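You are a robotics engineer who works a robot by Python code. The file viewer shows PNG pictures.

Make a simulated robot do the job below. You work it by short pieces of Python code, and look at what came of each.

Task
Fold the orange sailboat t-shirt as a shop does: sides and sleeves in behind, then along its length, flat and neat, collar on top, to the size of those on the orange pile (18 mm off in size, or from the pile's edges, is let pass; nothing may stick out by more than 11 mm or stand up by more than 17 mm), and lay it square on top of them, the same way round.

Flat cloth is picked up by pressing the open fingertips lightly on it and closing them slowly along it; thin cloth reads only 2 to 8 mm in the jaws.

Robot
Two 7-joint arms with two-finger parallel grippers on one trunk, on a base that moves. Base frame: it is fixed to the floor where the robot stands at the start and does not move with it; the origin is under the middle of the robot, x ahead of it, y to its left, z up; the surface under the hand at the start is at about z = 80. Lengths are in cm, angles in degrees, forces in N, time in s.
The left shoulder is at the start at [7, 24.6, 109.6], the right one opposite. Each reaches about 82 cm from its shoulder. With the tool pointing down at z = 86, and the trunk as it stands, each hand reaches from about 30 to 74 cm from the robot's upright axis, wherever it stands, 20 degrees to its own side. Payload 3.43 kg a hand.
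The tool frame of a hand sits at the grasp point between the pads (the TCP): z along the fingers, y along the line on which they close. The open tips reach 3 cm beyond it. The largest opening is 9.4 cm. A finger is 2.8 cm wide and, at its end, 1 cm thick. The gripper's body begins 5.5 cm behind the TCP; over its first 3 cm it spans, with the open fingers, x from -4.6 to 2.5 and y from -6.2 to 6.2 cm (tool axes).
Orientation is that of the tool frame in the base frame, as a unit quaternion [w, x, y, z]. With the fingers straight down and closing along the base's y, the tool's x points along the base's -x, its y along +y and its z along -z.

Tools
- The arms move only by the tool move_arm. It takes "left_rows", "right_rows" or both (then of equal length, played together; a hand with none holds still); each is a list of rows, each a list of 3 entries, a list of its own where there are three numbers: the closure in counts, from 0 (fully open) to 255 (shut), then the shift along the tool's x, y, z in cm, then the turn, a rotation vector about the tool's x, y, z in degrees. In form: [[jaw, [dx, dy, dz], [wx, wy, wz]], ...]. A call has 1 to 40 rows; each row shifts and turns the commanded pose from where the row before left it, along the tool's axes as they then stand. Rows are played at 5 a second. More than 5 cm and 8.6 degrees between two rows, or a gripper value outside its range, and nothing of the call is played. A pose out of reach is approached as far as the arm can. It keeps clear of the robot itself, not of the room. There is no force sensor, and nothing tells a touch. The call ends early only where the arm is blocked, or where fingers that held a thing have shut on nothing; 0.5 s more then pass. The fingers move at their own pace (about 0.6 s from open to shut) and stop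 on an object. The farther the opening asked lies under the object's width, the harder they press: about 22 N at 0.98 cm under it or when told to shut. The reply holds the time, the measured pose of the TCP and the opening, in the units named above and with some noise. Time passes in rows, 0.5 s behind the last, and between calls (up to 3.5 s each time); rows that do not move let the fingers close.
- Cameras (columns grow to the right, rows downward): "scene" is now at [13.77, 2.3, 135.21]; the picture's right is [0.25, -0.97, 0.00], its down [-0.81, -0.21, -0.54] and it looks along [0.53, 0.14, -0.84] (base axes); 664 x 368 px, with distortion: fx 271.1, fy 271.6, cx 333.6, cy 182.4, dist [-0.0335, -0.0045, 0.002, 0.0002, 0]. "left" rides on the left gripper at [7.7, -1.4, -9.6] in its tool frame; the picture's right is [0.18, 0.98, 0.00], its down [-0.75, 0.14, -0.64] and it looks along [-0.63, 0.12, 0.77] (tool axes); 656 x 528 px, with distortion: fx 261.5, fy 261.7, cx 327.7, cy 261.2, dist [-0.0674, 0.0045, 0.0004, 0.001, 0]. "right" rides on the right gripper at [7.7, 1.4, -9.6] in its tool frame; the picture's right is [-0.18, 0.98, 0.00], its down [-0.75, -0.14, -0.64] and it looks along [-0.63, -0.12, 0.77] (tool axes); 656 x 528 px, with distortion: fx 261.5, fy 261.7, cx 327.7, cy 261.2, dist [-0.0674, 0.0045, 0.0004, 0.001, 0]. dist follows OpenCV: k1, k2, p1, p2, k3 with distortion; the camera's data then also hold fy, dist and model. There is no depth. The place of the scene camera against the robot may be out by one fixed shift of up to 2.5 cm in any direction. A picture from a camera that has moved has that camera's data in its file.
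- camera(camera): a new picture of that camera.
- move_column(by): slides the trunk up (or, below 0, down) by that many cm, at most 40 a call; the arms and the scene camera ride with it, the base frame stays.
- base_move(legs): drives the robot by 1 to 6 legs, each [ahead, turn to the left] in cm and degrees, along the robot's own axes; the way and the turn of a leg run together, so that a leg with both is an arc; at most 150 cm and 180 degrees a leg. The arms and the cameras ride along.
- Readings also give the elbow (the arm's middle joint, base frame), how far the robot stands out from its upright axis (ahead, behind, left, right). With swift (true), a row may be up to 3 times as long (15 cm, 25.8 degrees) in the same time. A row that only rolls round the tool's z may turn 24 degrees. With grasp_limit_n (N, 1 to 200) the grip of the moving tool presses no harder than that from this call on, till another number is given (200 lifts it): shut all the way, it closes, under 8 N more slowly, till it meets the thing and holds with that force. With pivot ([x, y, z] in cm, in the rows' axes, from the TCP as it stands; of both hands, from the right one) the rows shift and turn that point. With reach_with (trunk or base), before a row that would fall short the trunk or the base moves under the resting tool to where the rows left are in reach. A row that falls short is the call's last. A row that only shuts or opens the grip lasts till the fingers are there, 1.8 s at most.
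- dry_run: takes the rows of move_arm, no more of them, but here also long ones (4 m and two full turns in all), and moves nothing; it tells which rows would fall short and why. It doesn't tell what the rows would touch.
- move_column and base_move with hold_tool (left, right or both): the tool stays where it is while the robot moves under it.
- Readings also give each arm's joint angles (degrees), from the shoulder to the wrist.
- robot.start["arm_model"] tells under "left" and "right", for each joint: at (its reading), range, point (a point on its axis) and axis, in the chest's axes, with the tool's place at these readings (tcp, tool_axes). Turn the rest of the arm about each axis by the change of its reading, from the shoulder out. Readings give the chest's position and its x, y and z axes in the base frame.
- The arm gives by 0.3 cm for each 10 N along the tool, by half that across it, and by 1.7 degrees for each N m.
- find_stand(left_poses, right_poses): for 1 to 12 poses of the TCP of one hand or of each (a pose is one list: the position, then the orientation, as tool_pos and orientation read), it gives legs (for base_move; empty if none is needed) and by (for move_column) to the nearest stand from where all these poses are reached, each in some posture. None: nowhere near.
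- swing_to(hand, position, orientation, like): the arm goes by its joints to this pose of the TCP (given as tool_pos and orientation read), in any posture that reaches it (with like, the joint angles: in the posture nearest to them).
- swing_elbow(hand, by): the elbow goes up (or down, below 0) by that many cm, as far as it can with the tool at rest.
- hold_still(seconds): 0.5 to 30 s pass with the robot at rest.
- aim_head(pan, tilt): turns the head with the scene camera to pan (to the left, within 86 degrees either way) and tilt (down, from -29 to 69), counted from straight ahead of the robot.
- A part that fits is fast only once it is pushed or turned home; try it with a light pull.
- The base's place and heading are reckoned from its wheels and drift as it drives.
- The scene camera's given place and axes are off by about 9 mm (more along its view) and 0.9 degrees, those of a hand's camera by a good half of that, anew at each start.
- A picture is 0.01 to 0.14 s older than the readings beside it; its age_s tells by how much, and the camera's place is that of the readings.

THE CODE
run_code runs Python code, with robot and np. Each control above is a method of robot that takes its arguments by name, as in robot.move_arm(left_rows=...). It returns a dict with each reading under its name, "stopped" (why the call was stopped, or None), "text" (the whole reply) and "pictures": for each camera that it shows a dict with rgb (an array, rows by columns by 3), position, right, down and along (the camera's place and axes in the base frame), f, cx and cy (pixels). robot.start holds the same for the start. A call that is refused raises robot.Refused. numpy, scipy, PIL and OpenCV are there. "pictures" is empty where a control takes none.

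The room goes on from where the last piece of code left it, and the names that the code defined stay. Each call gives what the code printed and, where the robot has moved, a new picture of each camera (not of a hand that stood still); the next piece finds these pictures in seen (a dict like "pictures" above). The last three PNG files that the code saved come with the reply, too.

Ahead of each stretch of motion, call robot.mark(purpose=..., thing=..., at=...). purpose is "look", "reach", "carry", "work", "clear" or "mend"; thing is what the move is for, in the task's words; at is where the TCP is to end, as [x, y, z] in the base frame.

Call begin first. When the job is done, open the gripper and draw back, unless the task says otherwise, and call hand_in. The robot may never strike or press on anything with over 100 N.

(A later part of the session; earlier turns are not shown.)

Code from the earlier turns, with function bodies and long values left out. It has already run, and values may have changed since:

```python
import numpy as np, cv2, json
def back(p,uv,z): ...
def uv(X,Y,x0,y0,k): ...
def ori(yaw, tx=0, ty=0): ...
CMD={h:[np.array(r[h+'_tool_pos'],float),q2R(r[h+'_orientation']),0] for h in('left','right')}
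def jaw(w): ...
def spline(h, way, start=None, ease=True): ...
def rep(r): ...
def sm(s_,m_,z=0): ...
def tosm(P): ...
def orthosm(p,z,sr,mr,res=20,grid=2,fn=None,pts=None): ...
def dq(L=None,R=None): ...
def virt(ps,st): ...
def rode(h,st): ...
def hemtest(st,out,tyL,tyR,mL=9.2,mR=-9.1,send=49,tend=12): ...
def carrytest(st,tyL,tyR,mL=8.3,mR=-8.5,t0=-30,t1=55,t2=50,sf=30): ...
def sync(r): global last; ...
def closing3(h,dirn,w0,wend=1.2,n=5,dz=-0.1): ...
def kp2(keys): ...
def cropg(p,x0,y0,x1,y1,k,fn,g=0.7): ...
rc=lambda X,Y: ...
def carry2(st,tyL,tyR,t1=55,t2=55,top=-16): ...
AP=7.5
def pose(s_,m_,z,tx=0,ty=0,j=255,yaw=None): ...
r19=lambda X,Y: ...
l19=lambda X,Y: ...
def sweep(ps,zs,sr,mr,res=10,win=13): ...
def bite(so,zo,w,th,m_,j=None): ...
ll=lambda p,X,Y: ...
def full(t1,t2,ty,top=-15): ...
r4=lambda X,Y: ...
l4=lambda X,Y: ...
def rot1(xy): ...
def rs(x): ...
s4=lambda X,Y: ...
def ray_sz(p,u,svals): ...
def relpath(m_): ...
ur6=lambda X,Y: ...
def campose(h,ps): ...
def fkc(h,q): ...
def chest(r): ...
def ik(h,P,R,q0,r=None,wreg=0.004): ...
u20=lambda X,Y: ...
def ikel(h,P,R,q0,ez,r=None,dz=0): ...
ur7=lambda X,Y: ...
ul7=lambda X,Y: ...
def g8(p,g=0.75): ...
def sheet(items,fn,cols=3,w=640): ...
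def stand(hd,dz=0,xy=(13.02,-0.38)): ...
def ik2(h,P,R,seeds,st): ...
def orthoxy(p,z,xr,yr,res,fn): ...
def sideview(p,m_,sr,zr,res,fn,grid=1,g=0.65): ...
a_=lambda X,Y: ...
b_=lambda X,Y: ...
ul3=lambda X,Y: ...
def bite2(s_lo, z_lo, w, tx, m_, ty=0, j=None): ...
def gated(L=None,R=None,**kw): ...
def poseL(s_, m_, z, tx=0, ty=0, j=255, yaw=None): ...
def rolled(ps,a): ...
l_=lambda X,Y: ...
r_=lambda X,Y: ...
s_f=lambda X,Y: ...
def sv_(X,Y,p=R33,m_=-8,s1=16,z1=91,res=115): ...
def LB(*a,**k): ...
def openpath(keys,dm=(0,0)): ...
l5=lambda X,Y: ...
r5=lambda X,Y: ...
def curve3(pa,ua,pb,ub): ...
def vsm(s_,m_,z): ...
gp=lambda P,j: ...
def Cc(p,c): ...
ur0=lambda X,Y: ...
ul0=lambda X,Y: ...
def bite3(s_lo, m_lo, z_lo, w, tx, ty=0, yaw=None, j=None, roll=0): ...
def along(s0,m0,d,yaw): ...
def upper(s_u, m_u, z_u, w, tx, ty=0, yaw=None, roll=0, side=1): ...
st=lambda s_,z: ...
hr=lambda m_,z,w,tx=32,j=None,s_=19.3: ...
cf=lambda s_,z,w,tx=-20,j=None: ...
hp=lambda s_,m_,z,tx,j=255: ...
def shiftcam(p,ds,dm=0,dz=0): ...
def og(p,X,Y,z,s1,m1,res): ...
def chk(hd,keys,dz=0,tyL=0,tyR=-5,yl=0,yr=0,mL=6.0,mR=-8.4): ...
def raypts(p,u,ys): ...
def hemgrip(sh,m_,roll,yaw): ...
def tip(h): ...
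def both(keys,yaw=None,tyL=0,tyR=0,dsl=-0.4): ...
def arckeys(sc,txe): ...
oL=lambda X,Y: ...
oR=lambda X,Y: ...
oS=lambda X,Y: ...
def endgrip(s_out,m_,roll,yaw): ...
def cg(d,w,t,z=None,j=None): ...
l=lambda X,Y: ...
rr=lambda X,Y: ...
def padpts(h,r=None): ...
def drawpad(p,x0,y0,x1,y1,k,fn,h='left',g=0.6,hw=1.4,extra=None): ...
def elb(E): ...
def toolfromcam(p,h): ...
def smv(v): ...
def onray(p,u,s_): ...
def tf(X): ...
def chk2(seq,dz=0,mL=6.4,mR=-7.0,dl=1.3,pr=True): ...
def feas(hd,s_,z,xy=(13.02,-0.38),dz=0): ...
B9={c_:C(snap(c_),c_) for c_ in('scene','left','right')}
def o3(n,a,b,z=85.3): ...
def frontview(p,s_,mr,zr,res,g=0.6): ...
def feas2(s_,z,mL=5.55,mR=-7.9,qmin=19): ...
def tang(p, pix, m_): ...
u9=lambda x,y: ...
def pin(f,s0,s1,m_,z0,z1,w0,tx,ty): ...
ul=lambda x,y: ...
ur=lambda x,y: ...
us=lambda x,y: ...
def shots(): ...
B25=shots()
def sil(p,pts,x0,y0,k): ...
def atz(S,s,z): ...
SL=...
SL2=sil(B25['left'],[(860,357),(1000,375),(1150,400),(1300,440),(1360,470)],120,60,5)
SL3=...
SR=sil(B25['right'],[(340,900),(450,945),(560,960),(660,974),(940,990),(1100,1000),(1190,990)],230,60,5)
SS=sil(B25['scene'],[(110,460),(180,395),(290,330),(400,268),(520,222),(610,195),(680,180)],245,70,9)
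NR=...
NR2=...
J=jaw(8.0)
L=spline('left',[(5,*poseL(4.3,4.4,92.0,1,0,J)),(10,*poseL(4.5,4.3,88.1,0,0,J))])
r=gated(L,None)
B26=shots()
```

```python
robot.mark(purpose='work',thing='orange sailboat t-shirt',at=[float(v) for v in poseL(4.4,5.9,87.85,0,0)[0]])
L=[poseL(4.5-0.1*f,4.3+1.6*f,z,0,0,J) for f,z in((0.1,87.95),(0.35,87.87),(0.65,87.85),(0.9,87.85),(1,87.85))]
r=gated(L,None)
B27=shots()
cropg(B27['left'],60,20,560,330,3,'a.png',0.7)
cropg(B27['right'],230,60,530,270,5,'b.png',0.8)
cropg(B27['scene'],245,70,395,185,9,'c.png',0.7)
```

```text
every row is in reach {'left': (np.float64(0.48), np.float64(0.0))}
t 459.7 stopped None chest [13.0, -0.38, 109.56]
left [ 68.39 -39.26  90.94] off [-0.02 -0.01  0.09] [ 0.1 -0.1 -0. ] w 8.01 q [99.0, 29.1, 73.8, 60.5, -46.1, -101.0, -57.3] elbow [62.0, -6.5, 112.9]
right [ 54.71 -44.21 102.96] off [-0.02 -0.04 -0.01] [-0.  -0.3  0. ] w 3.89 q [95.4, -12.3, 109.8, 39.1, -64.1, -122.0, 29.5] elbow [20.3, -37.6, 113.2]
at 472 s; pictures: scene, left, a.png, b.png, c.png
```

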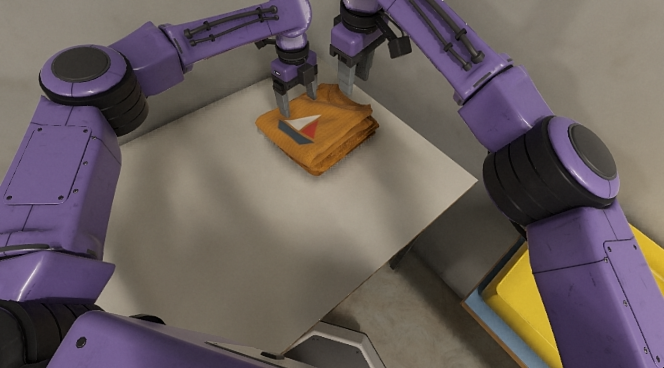

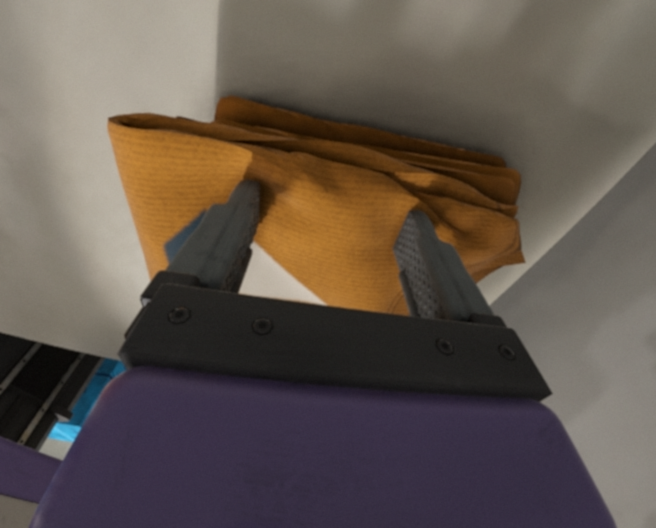

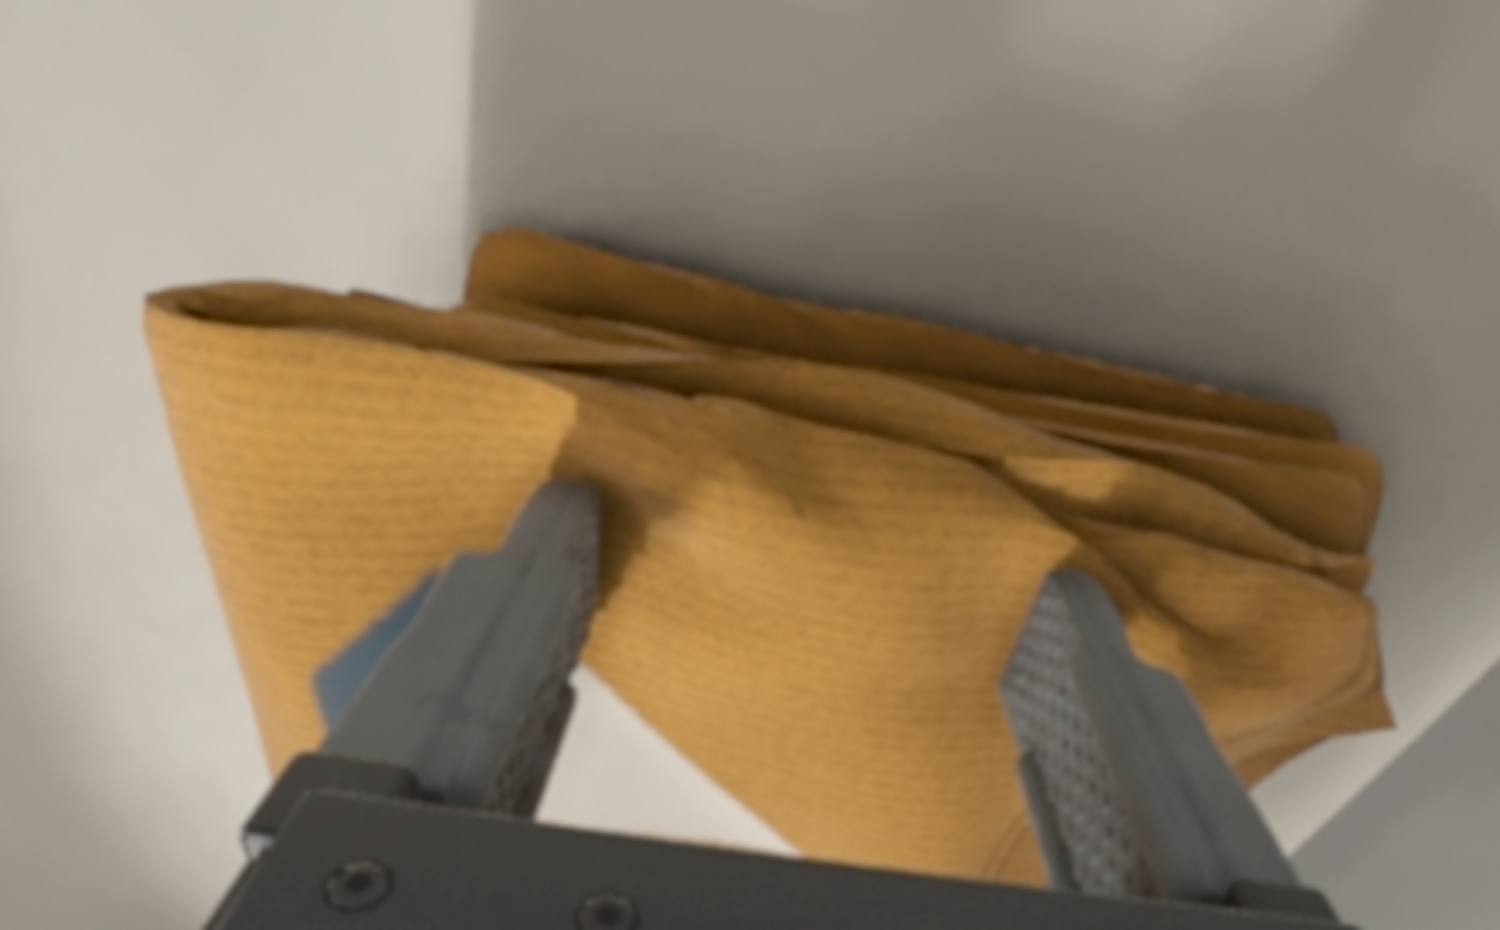

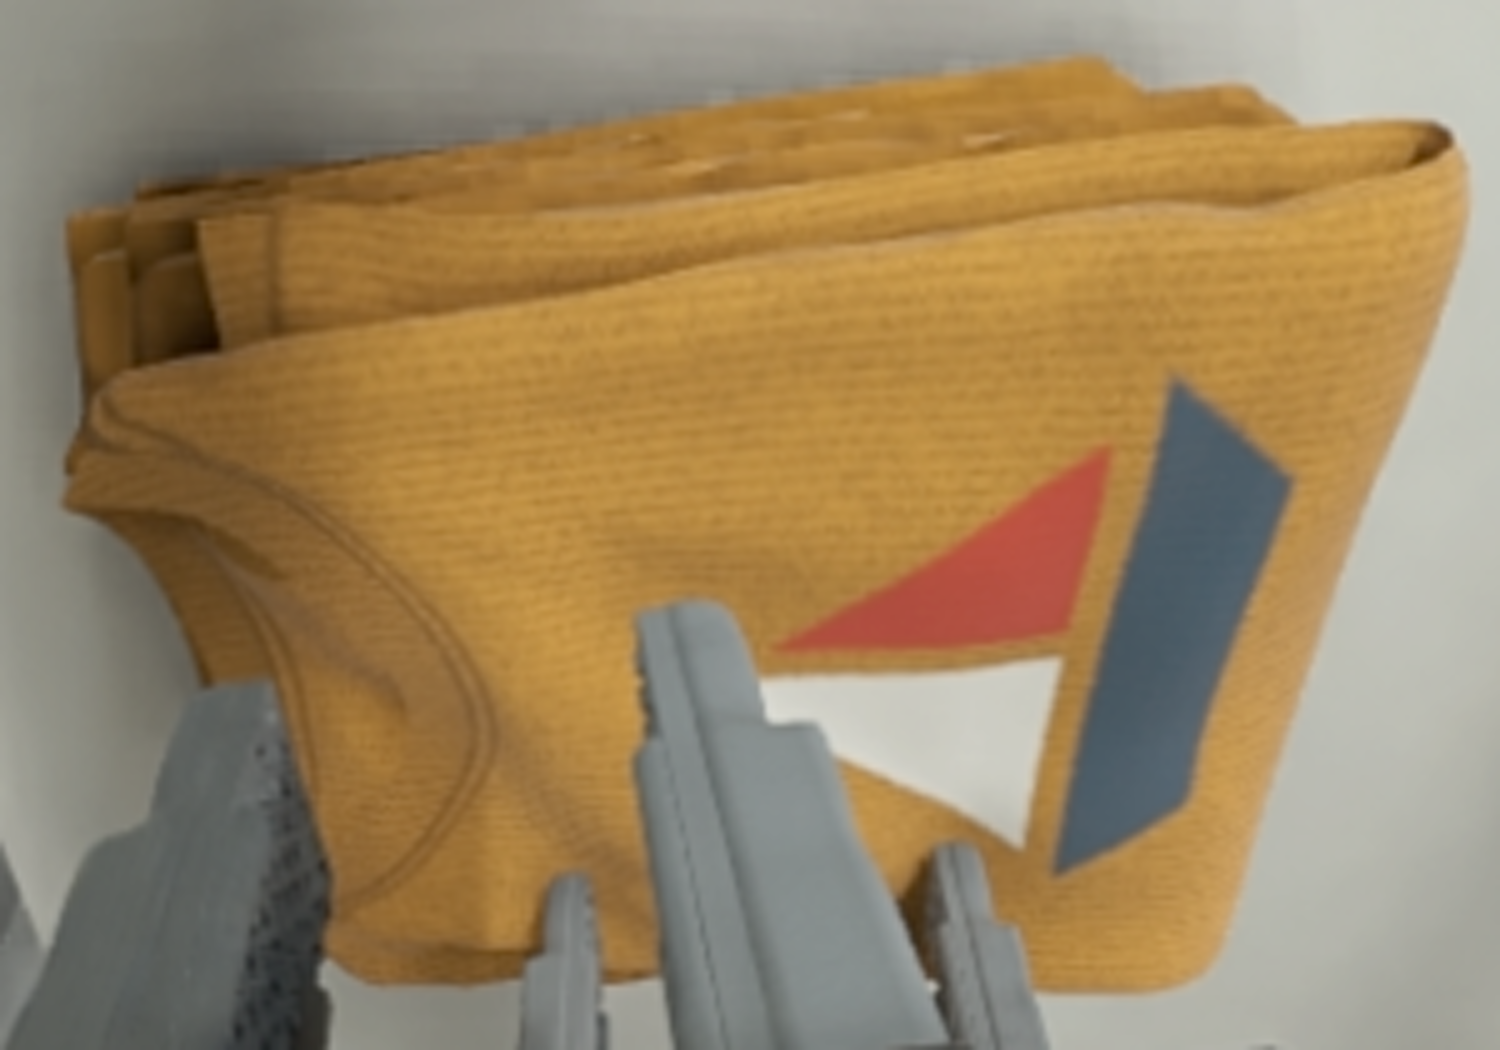

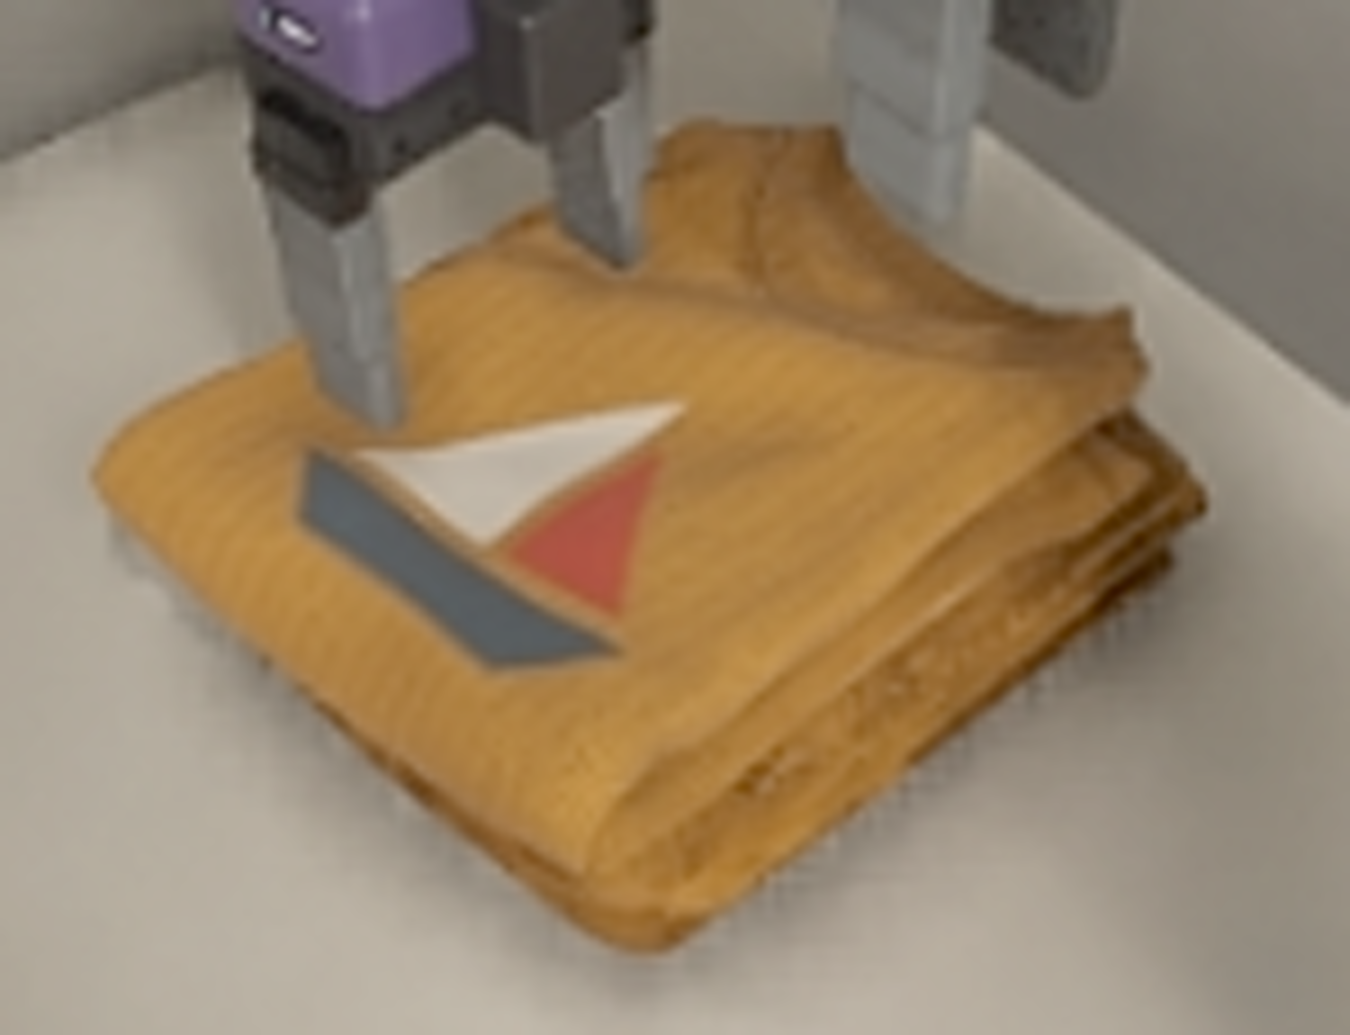

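```python
SL=sil(B27['left'],[(150,300),(240,325),(340,335),(450,352),(520,368),(600,380),(700,395),(800,420),(900,442),(990,462),(1060,512),(1170,533),(1280,565),(1370,597)],60,20,3)
SL3=sil(B27['left'],[(170,290),(260,282),(350,297),(450,310),(560,335),(700,355),(850,365),(950,393),(1050,435),(1150,467),(1300,548),(1365,555)],60,20,3)
NR=sil(B27['right'],[(125,372),(220,352),(350,328),(550,300),(720,265),(900,240),(1100,203),(1250,205),(1400,172)],230,60,5)
NR2=sil(B27['right'],[(198,220),(280,208),(400,208),(550,210),(700,200),(850,182),(1000,158),(1200,135),(1400,120)],230,60,5)
for s in(14,12,10,8,6,4,2,0,-2,-4,-6):
    print(s,'far top %.2f %.2f low %.2f | near top %.2f low %.2f'%(atz(SL,s,88),atz(SL,s,89),atz(SL3,s,86.8),atz(NR,s,88.5),atz(NR2,s,86.8)))
orthosm(B27['right'],88.3,(-12,19),(-13,12),res=35,grid=2,fn='a.png')
orthosm(B27['left'],88.0,(-12,19),(-2,13),res=40,grid=2,fn='b.png')
```

```text
14 far top 8.71 9.12 low 9.05 | near top -8.99 low -9.40
12 far top 8.80 9.11 low 9.07 | near top -8.92 low -9.48
10 far top 8.77 9.11 low 9.05 | near top -9.15 low -9.53
8 far top 8.81 9.12 low 9.08 | near top -9.06 low -9.54
6 far top 8.80 9.12 low 9.26 | near top -9.03 low -9.54
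4 far top 8.74 9.06 low 9.41 | near top -9.04 low -9.62
2 far top 8.67 8.87 low 9.20 | near top -8.95 low -9.81
0 far top 8.14 8.52 low 8.94 | near top -8.97 low -10.13
-2 far top 8.13 8.46 low 8.65 | near top -9.03 low -10.49
-4 far top 7.99 8.29 low 8.18 | near top -9.02 low -10.74
-6 far top nan nan low 8.12 | near top -8.99 low nan
at 472 s; pictures: a.png, b.png
```

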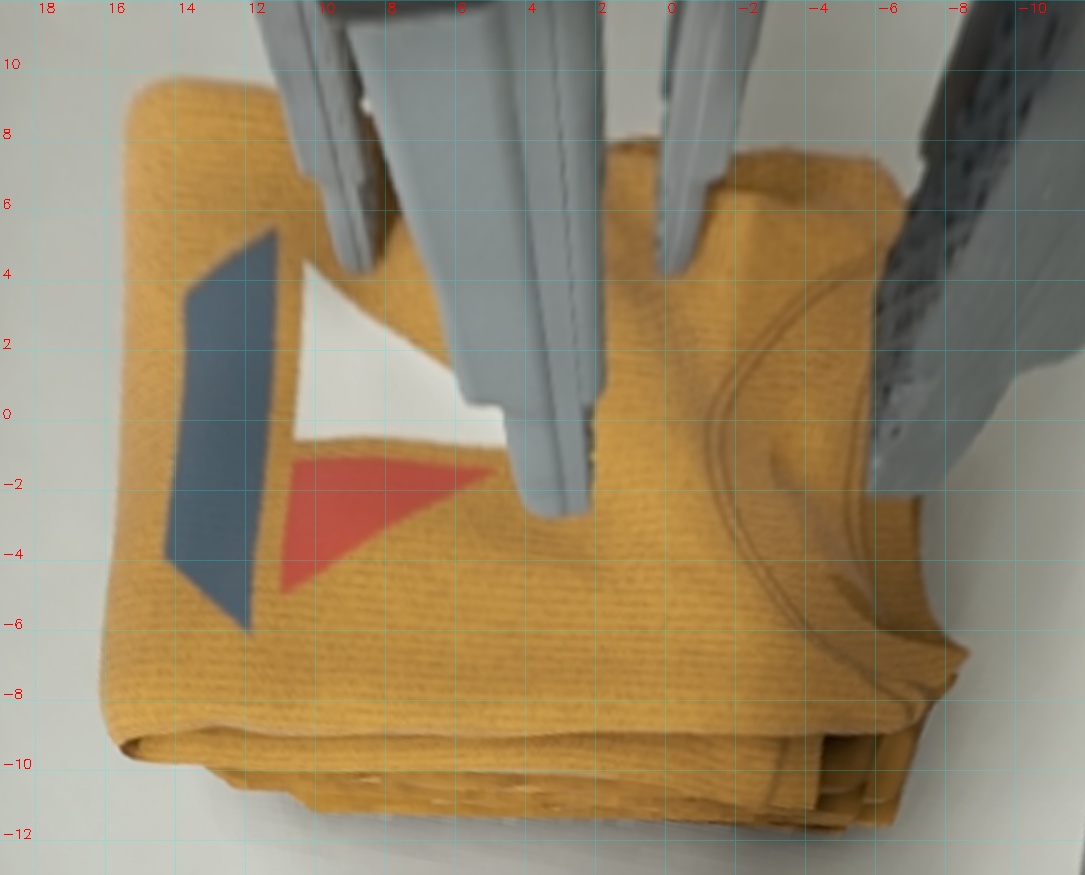

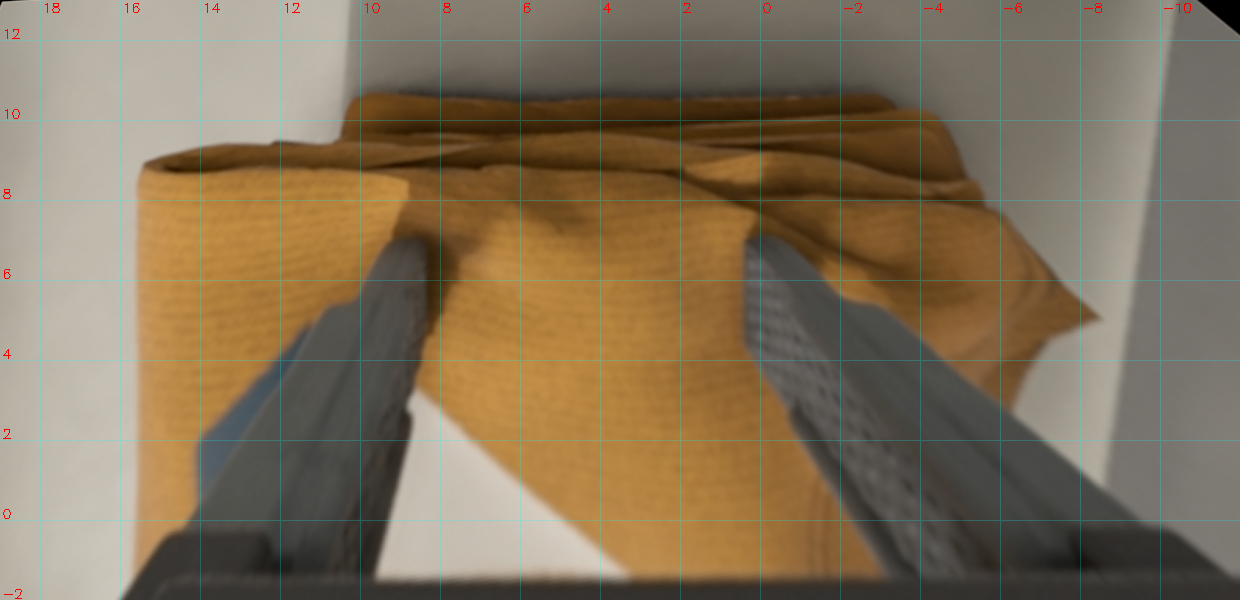

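```python
R_=ori(AP,3,-7); print('tool z in sm',(tosm(sm(0,0)+R_[:,2])).round(3),R_[2,2].round(3))
JR=jaw(1.4)
for tx in(0,3):
    W=spline('right',[(6,*pose(-2.4,-13.0,92.0,tx+1,-7,JR)),(11,*pose(-2.8,-13.2,86.15,tx,-7,JR))])
    W2=W+[pose(-2.8,-10.5,86.15,tx,-7,JR)]
    print(tx,dq(None,W2))
```

```text
tool z in sm [-0.052  0.122] -0.991
0 every row is in reach
3 every row is in reach
at 477 s; pictures: scene
```

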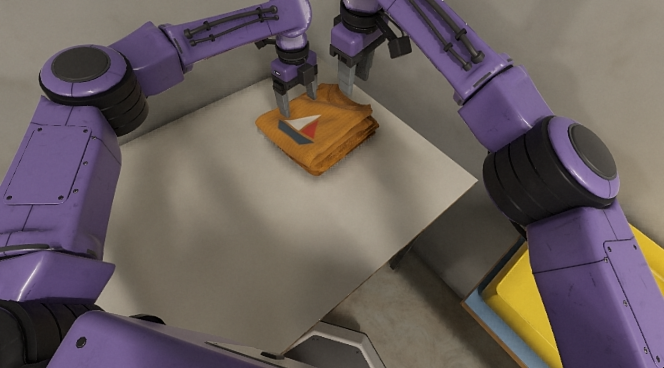

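```python
W=spline('right',[(6,*pose(-2.4,-13.0,92.0,1,-7,JR)),(11,*pose(-2.8,-13.2,86.15,0,-7,JR))])
robot.mark(purpose='reach',thing='orange sailboat t-shirt',at=[float(v) for v in W[-1][0]])
r=gated(None,W)
B28=shots()
cropg(B28['right'],130,60,650,330,3,'a.png',0.8)
cropg(B28['scene'],245,70,405,185,9,'c.png',0.7)
print(tosm(B28['right']['position']),B28['right']['position'][2])
```

```text
every row is in reach {'right': (np.float64(2.23), np.float64(1.0))}
t 479.9 stopped None chest [13.01, -0.38, 109.61]
left [ 68.38 -39.27  90.94] off [-0.03 -0.02  0.09] [ 0.1 -0.1 -0. ] w 8.01 q [99.0, 29.1, 73.8, 60.5, -46.2, -100.9, -57.3] elbow [62.0, -6.5, 113.0]
right [ 50.08 -48.91  89.06] off [ 0.02  0.02 -0.07] [-0.2 -0.1 -0. ] w 1.37 q [77.6, 2.5, 110.0, 54.3, -74.0, -110.9, 22.3] elbow [15.0, -42.8, 104.4]
[ -1.20412683 -21.98410211] 98.12446705837864
at 483 s; pictures: scene, right, a.png, c.png
```

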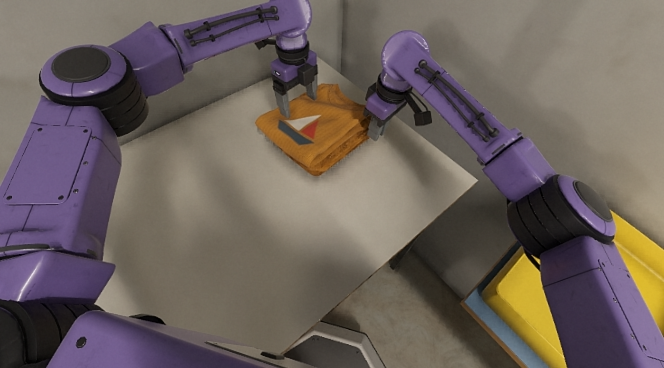

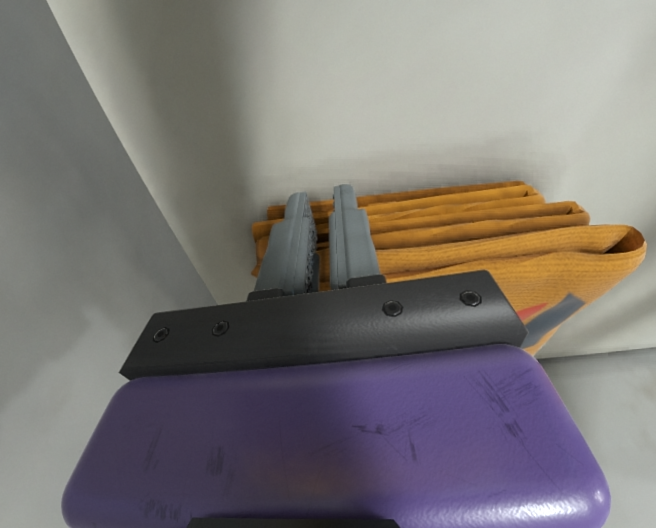

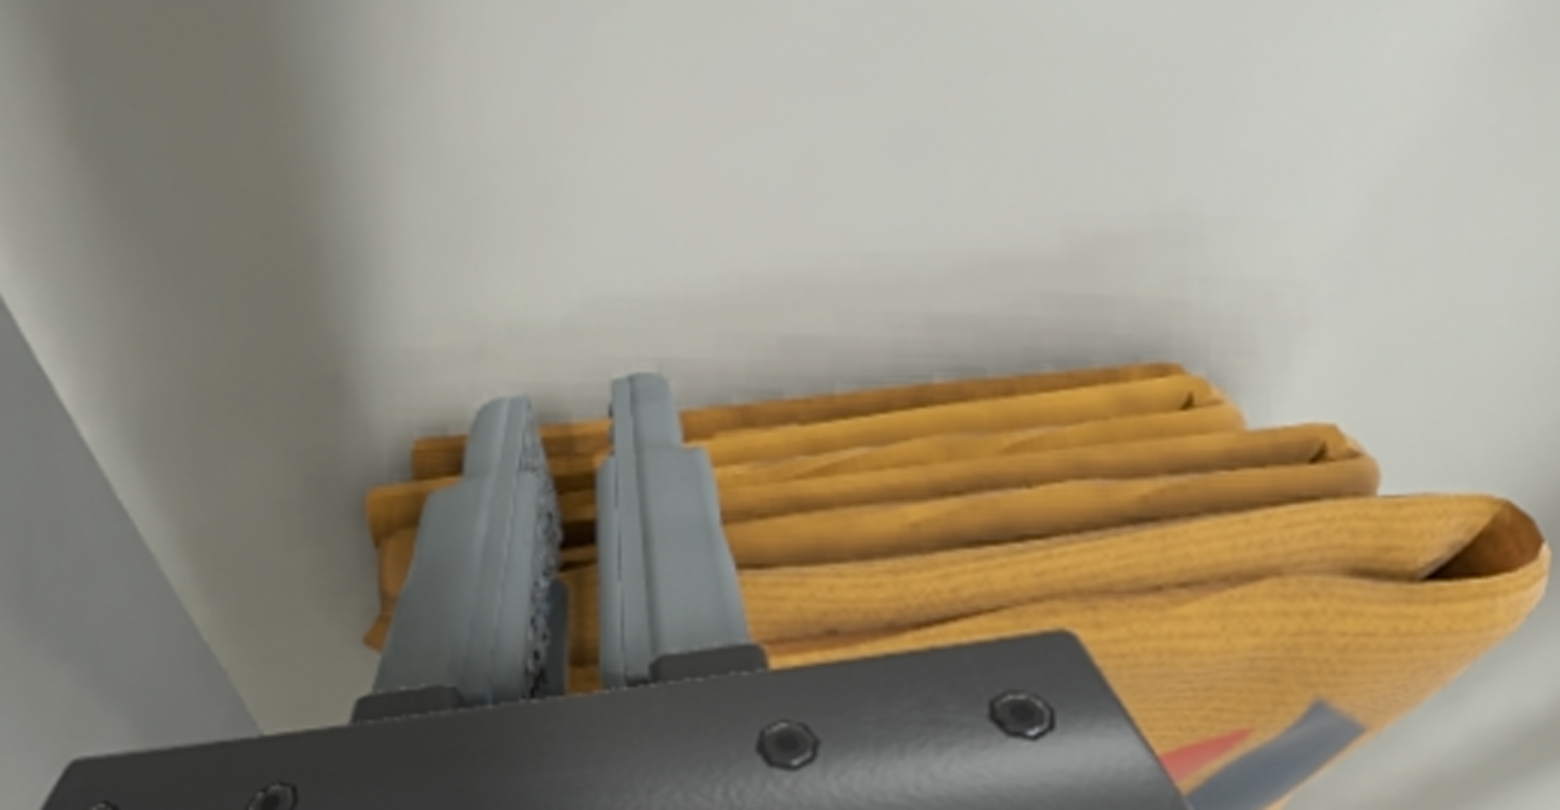

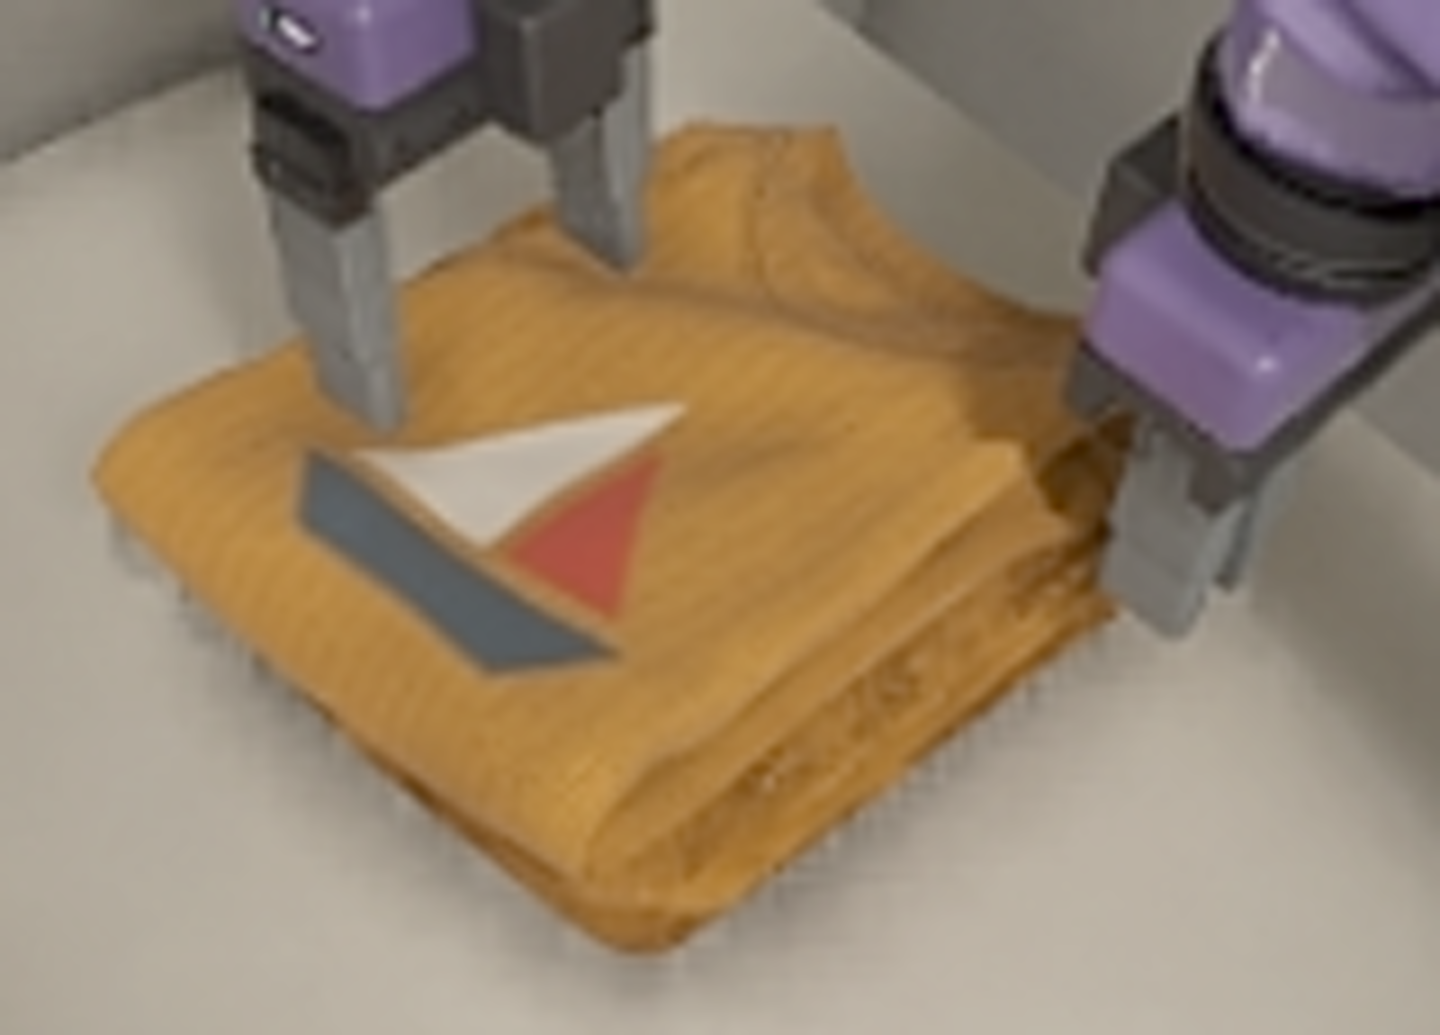

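```python
N3=sil(B28['right'],[(565,573),(595,568),(745,572),(850,567),(950,555),(1100,535),(1250,510),(1400,495),(1490,497)],130,60,3)
N4=sil(B28['right'],[(775,650),(900,628),(1050,598),(1150,592),(1280,572),(1420,578)],130,60,3)
zs=np.arange(85,90.01,0.02)
for s in(-3,-2.5,0,2,4,6,8,10,12,14):
    o=[]
    for A,Bq in((N3,NR2),(N4,NR)):
        a=np.array([atz(A,s,z) for z in zs]); b=np.array([atz(Bq,s,z) for z in zs]); d=np.abs(a-b)
        if np.isfinite(d).any():
            i=np.nanargmin(d); o.append((round(a[i],2),round(zs[i],2),round(d[i],2)))
    print(s,o)
```

```text
-3 [(np.float64(-10.58), np.float64(86.52), np.float64(0.01))]
-2.5 [(np.float64(-10.51), np.float64(86.58), np.float64(0.0))]
0 [(np.float64(-10.15), np.float64(86.84), np.float64(0.01))]
2 [(np.float64(-9.82), np.float64(86.8), np.float64(0.01)), (np.float64(-8.72), np.float64(87.76), np.float64(0.0))]
4 [(np.float64(-9.58), np.float64(86.66), np.float64(0.0)), (np.float64(-8.77), np.float64(87.68), np.float64(0.0))]
6 [(np.float64(-9.49), np.float64(86.62), np.float64(0.0)), (np.float64(-8.7), np.float64(87.48), np.float64(0.0))]
8 [(np.float64(-9.49), np.float64(86.62), np.float64(0.0)), (np.float64(-8.8), np.float64(87.76), np.float64(0.01))]
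10 [(np.float64(-9.44), np.float64(86.52), np.float64(0.01)), (np.float64(-8.93), np.float64(87.84), np.float64(0.0))]
12 [(np.float64(-9.43), np.float64(86.58), np.float64(0.01)), (np.float64(-8.8), np.float64(88.06), np.float64(0.0))]
14 [(np.float64(-9.36), np.float64(86.68), np.float64(0.0)), (np.float64(-8.1), np.float64(87.88), np.float64(0.66))]
at 483 s; pictures: none, as the robot has not moved
```

```python
W=[pose(-2.8-0.2*f,-13.2+2.75*f,86.15+0.08*min(1,2*f),0,-7,JR) for f in(0.15,0.38,0.6,0.8,0.93,1)]
robot.mark(purpose='work',thing='orange sailboat t-shirt',at=[float(v) for v in W[-1][0]])
r=gated(None,W)
B29=shots()
cropg(B29['right'],130,60,650,330,3,'a.png',0.8)
cropg(B29['left'],60,20,560,330,3,'b.png',0.7)
cropg(B29['scene'],245,70,405,185,9,'c.png',0.7)
```

```text
every row is in reach {'right': (np.float64(0.64), np.float64(0.0))}
t 484.8 stopped None chest [13.0, -0.37, 109.61]
left [ 68.38 -39.26  90.94] off [-0.03 -0.01  0.09] [ 0.1 -0.2 -0. ] w 8.01 q [99.0, 29.1, 73.8, 60.5, -46.2, -100.9, -57.3] elbow [62.0, -6.5, 113.0]
right [ 52.83 -48.75  89.19] off [ 0.02  0.02 -0.02] [-0.2 -0.1 -0. ] w 1.37 q [80.5, -5.9, 109.5, 40.4, -75.3, -107.9, 16.3] elbow [18.2, -40.0, 105.9]
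at 485 s; pictures: scene, right, a.png, b.png, c.png
```

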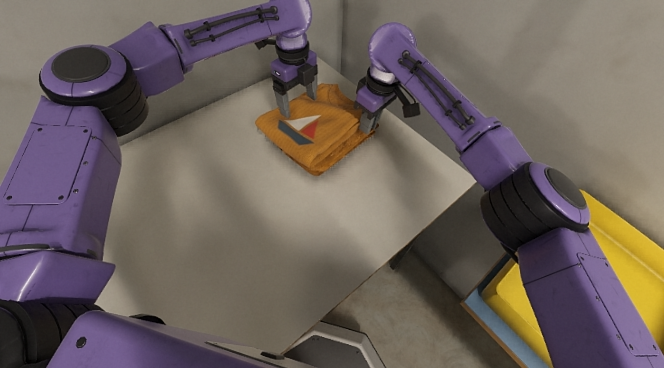

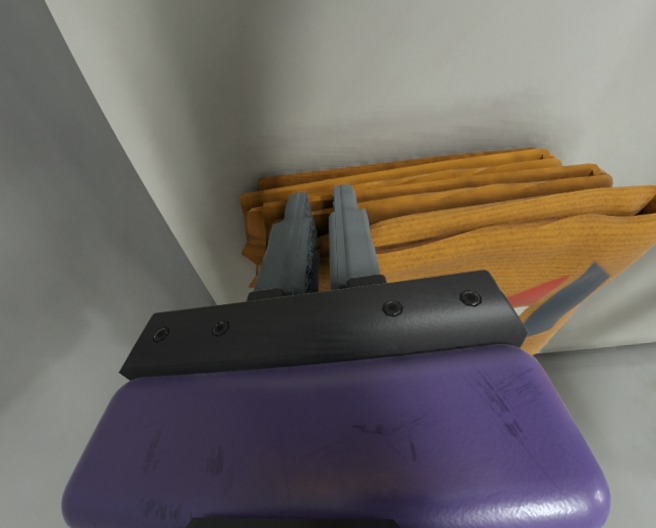

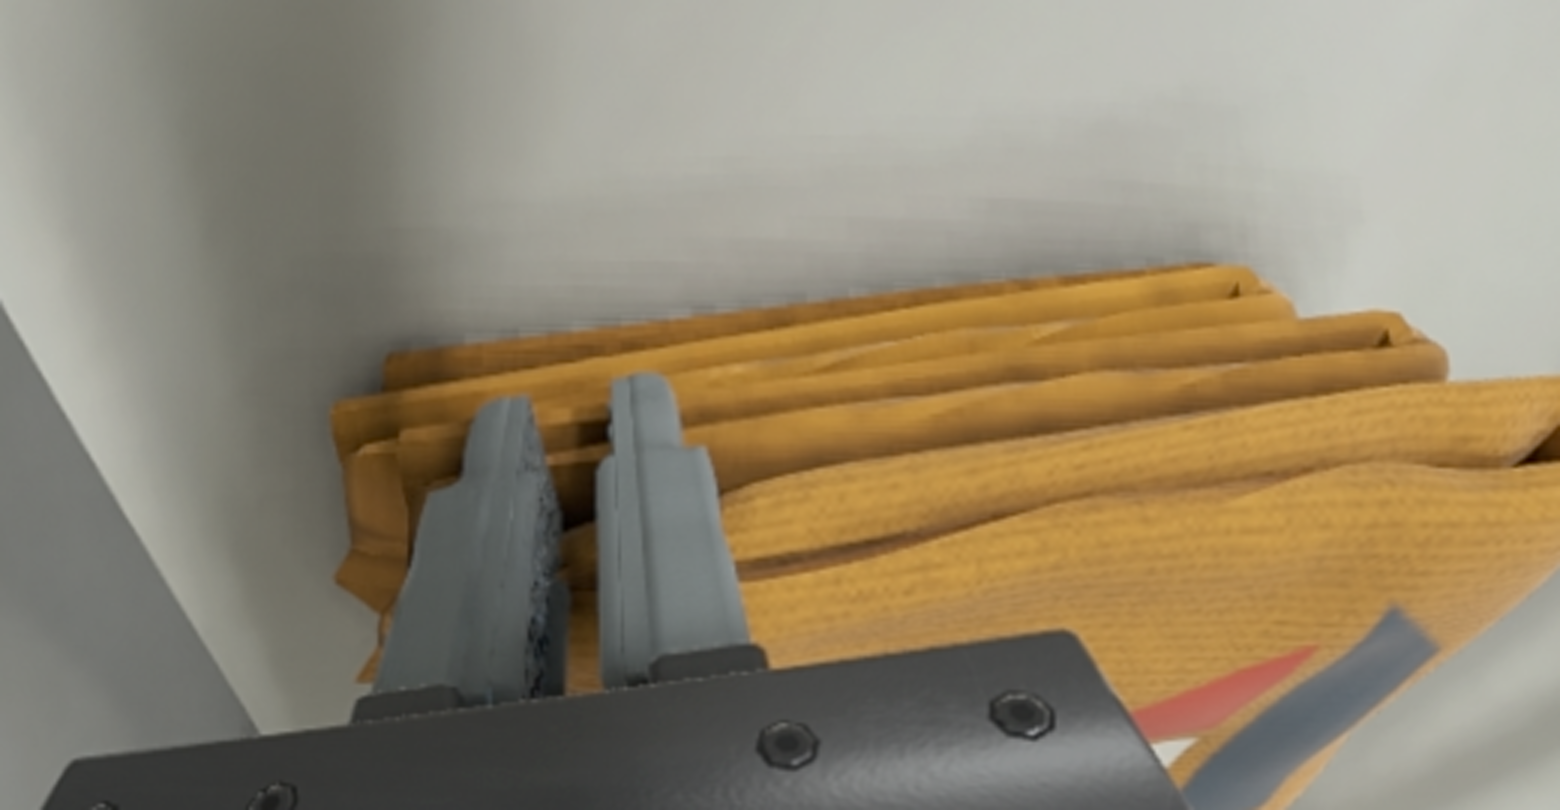

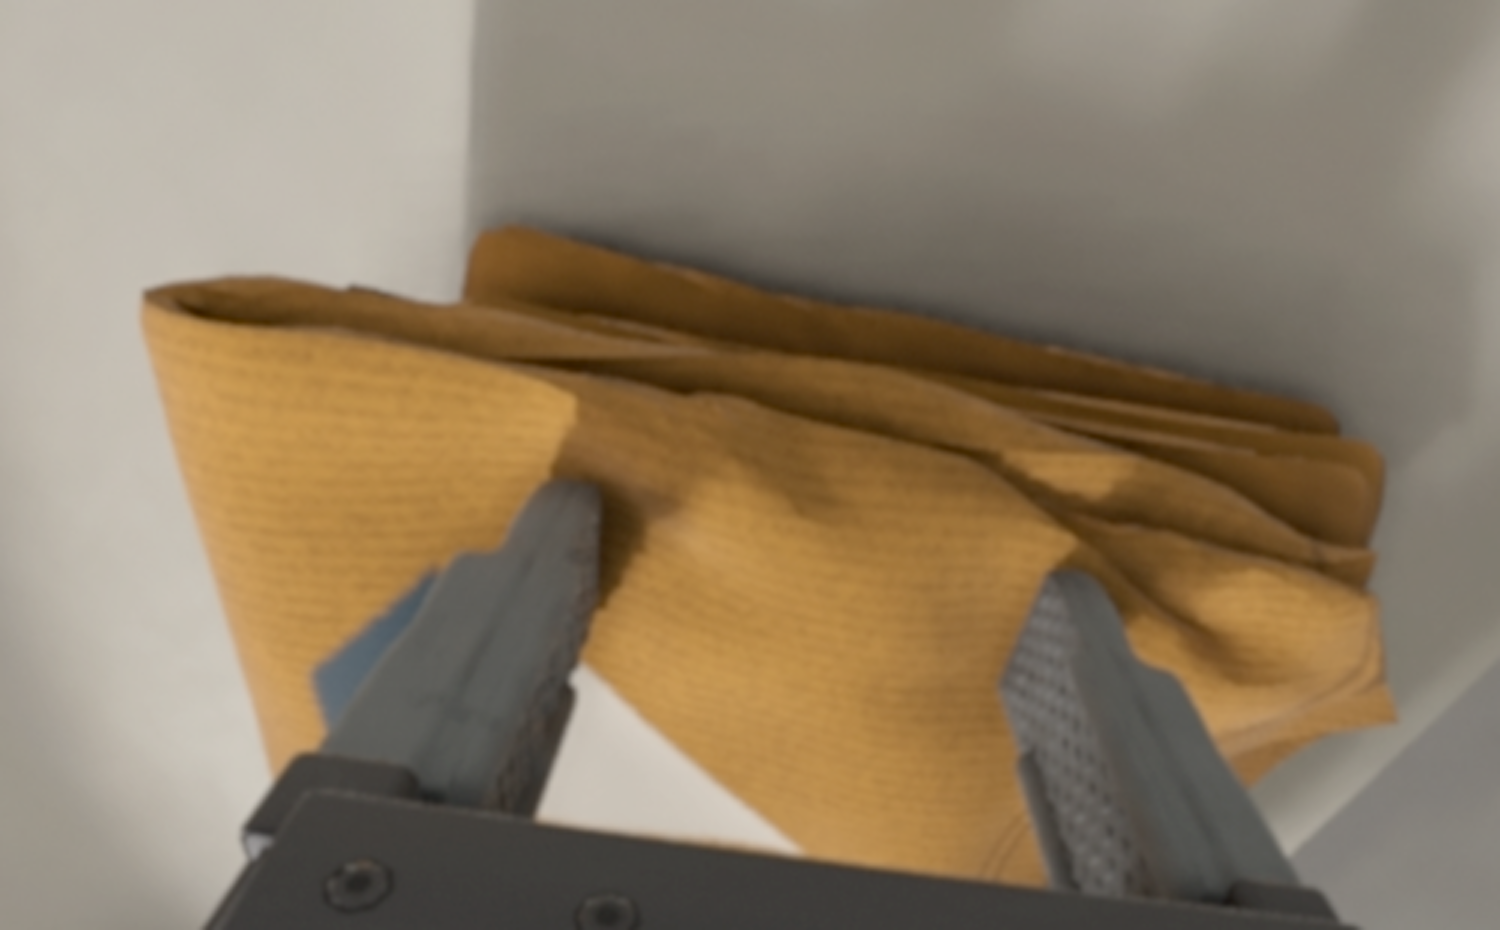

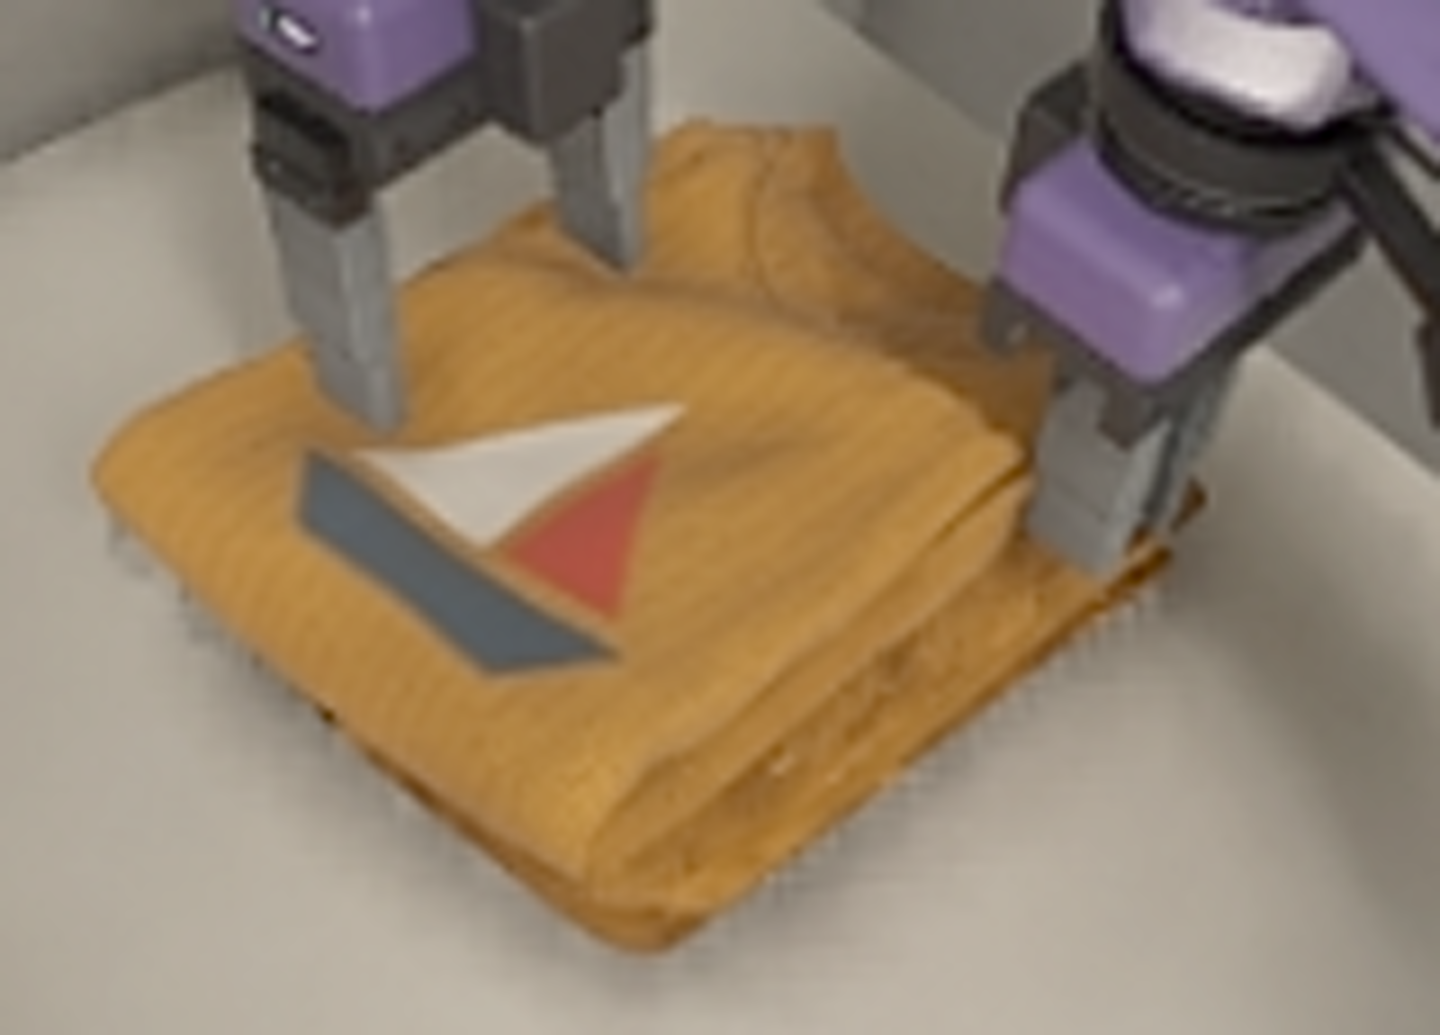

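```python
W=spline('right',[(3,*pose(-3.0,-11.9,86.5,0,-7,JR)),(6,*pose(-1.5,-12.0,91.5,1,-7,JR)),(12,*pose(3.0,-8.0,100,5,-6,JR))])
L=spline('left',[(3,*poseL(4.4,5.9,88.3,0,0,J)),(6,*poseL(4.4,5.9,91.5,1,0,J)),(12,*poseL(3.5,6.0,100,5,0,J))])
robot.mark(purpose='clear',thing='orange sailboat t-shirt',at=[float(v) for v in W[-1][0]])
r=gated(L,W)
B30=shots()
cropg(B30['left'],120,60,450,290,4.5,'a.png',0.7) if False else cropg(B30['left'],130,60,450,290,5,'a.png',0.7)
cropg(B30['right'],210,60,520,270,5,'b.png',0.8)
cropg(B30['scene'],245,70,395,185,9,'c.png',0.7)
```

```text
every row is in reach {'left': (np.float64(1.75), np.float64(0.77)), 'right': (np.float64(2.35), np.float64(0.8))}
t 487.8 stopped None chest [13.03, -0.4, 109.6]
left [ 68.63 -39.89 103.03] off [ 0.03 -0.02  0.04] [0.2 0.2 0.1] w 8.01 q [109.0, 28.9, 77.3, 58.1, -38.0, -111.1, -53.8] elbow [61.3, -5.7, 117.7]
right [ 54.47 -42.2  102.95] off [-0.    0.03 -0.02] [ 0.1 -0.1 -0. ] w 1.37 q [93.7, -11.5, 111.9, 44.2, -63.0, -125.2, 35.4] elbow [20.1, -38.0, 112.5]
at 488 s; pictures: scene, right, left, a.png, b.png, c.png
```

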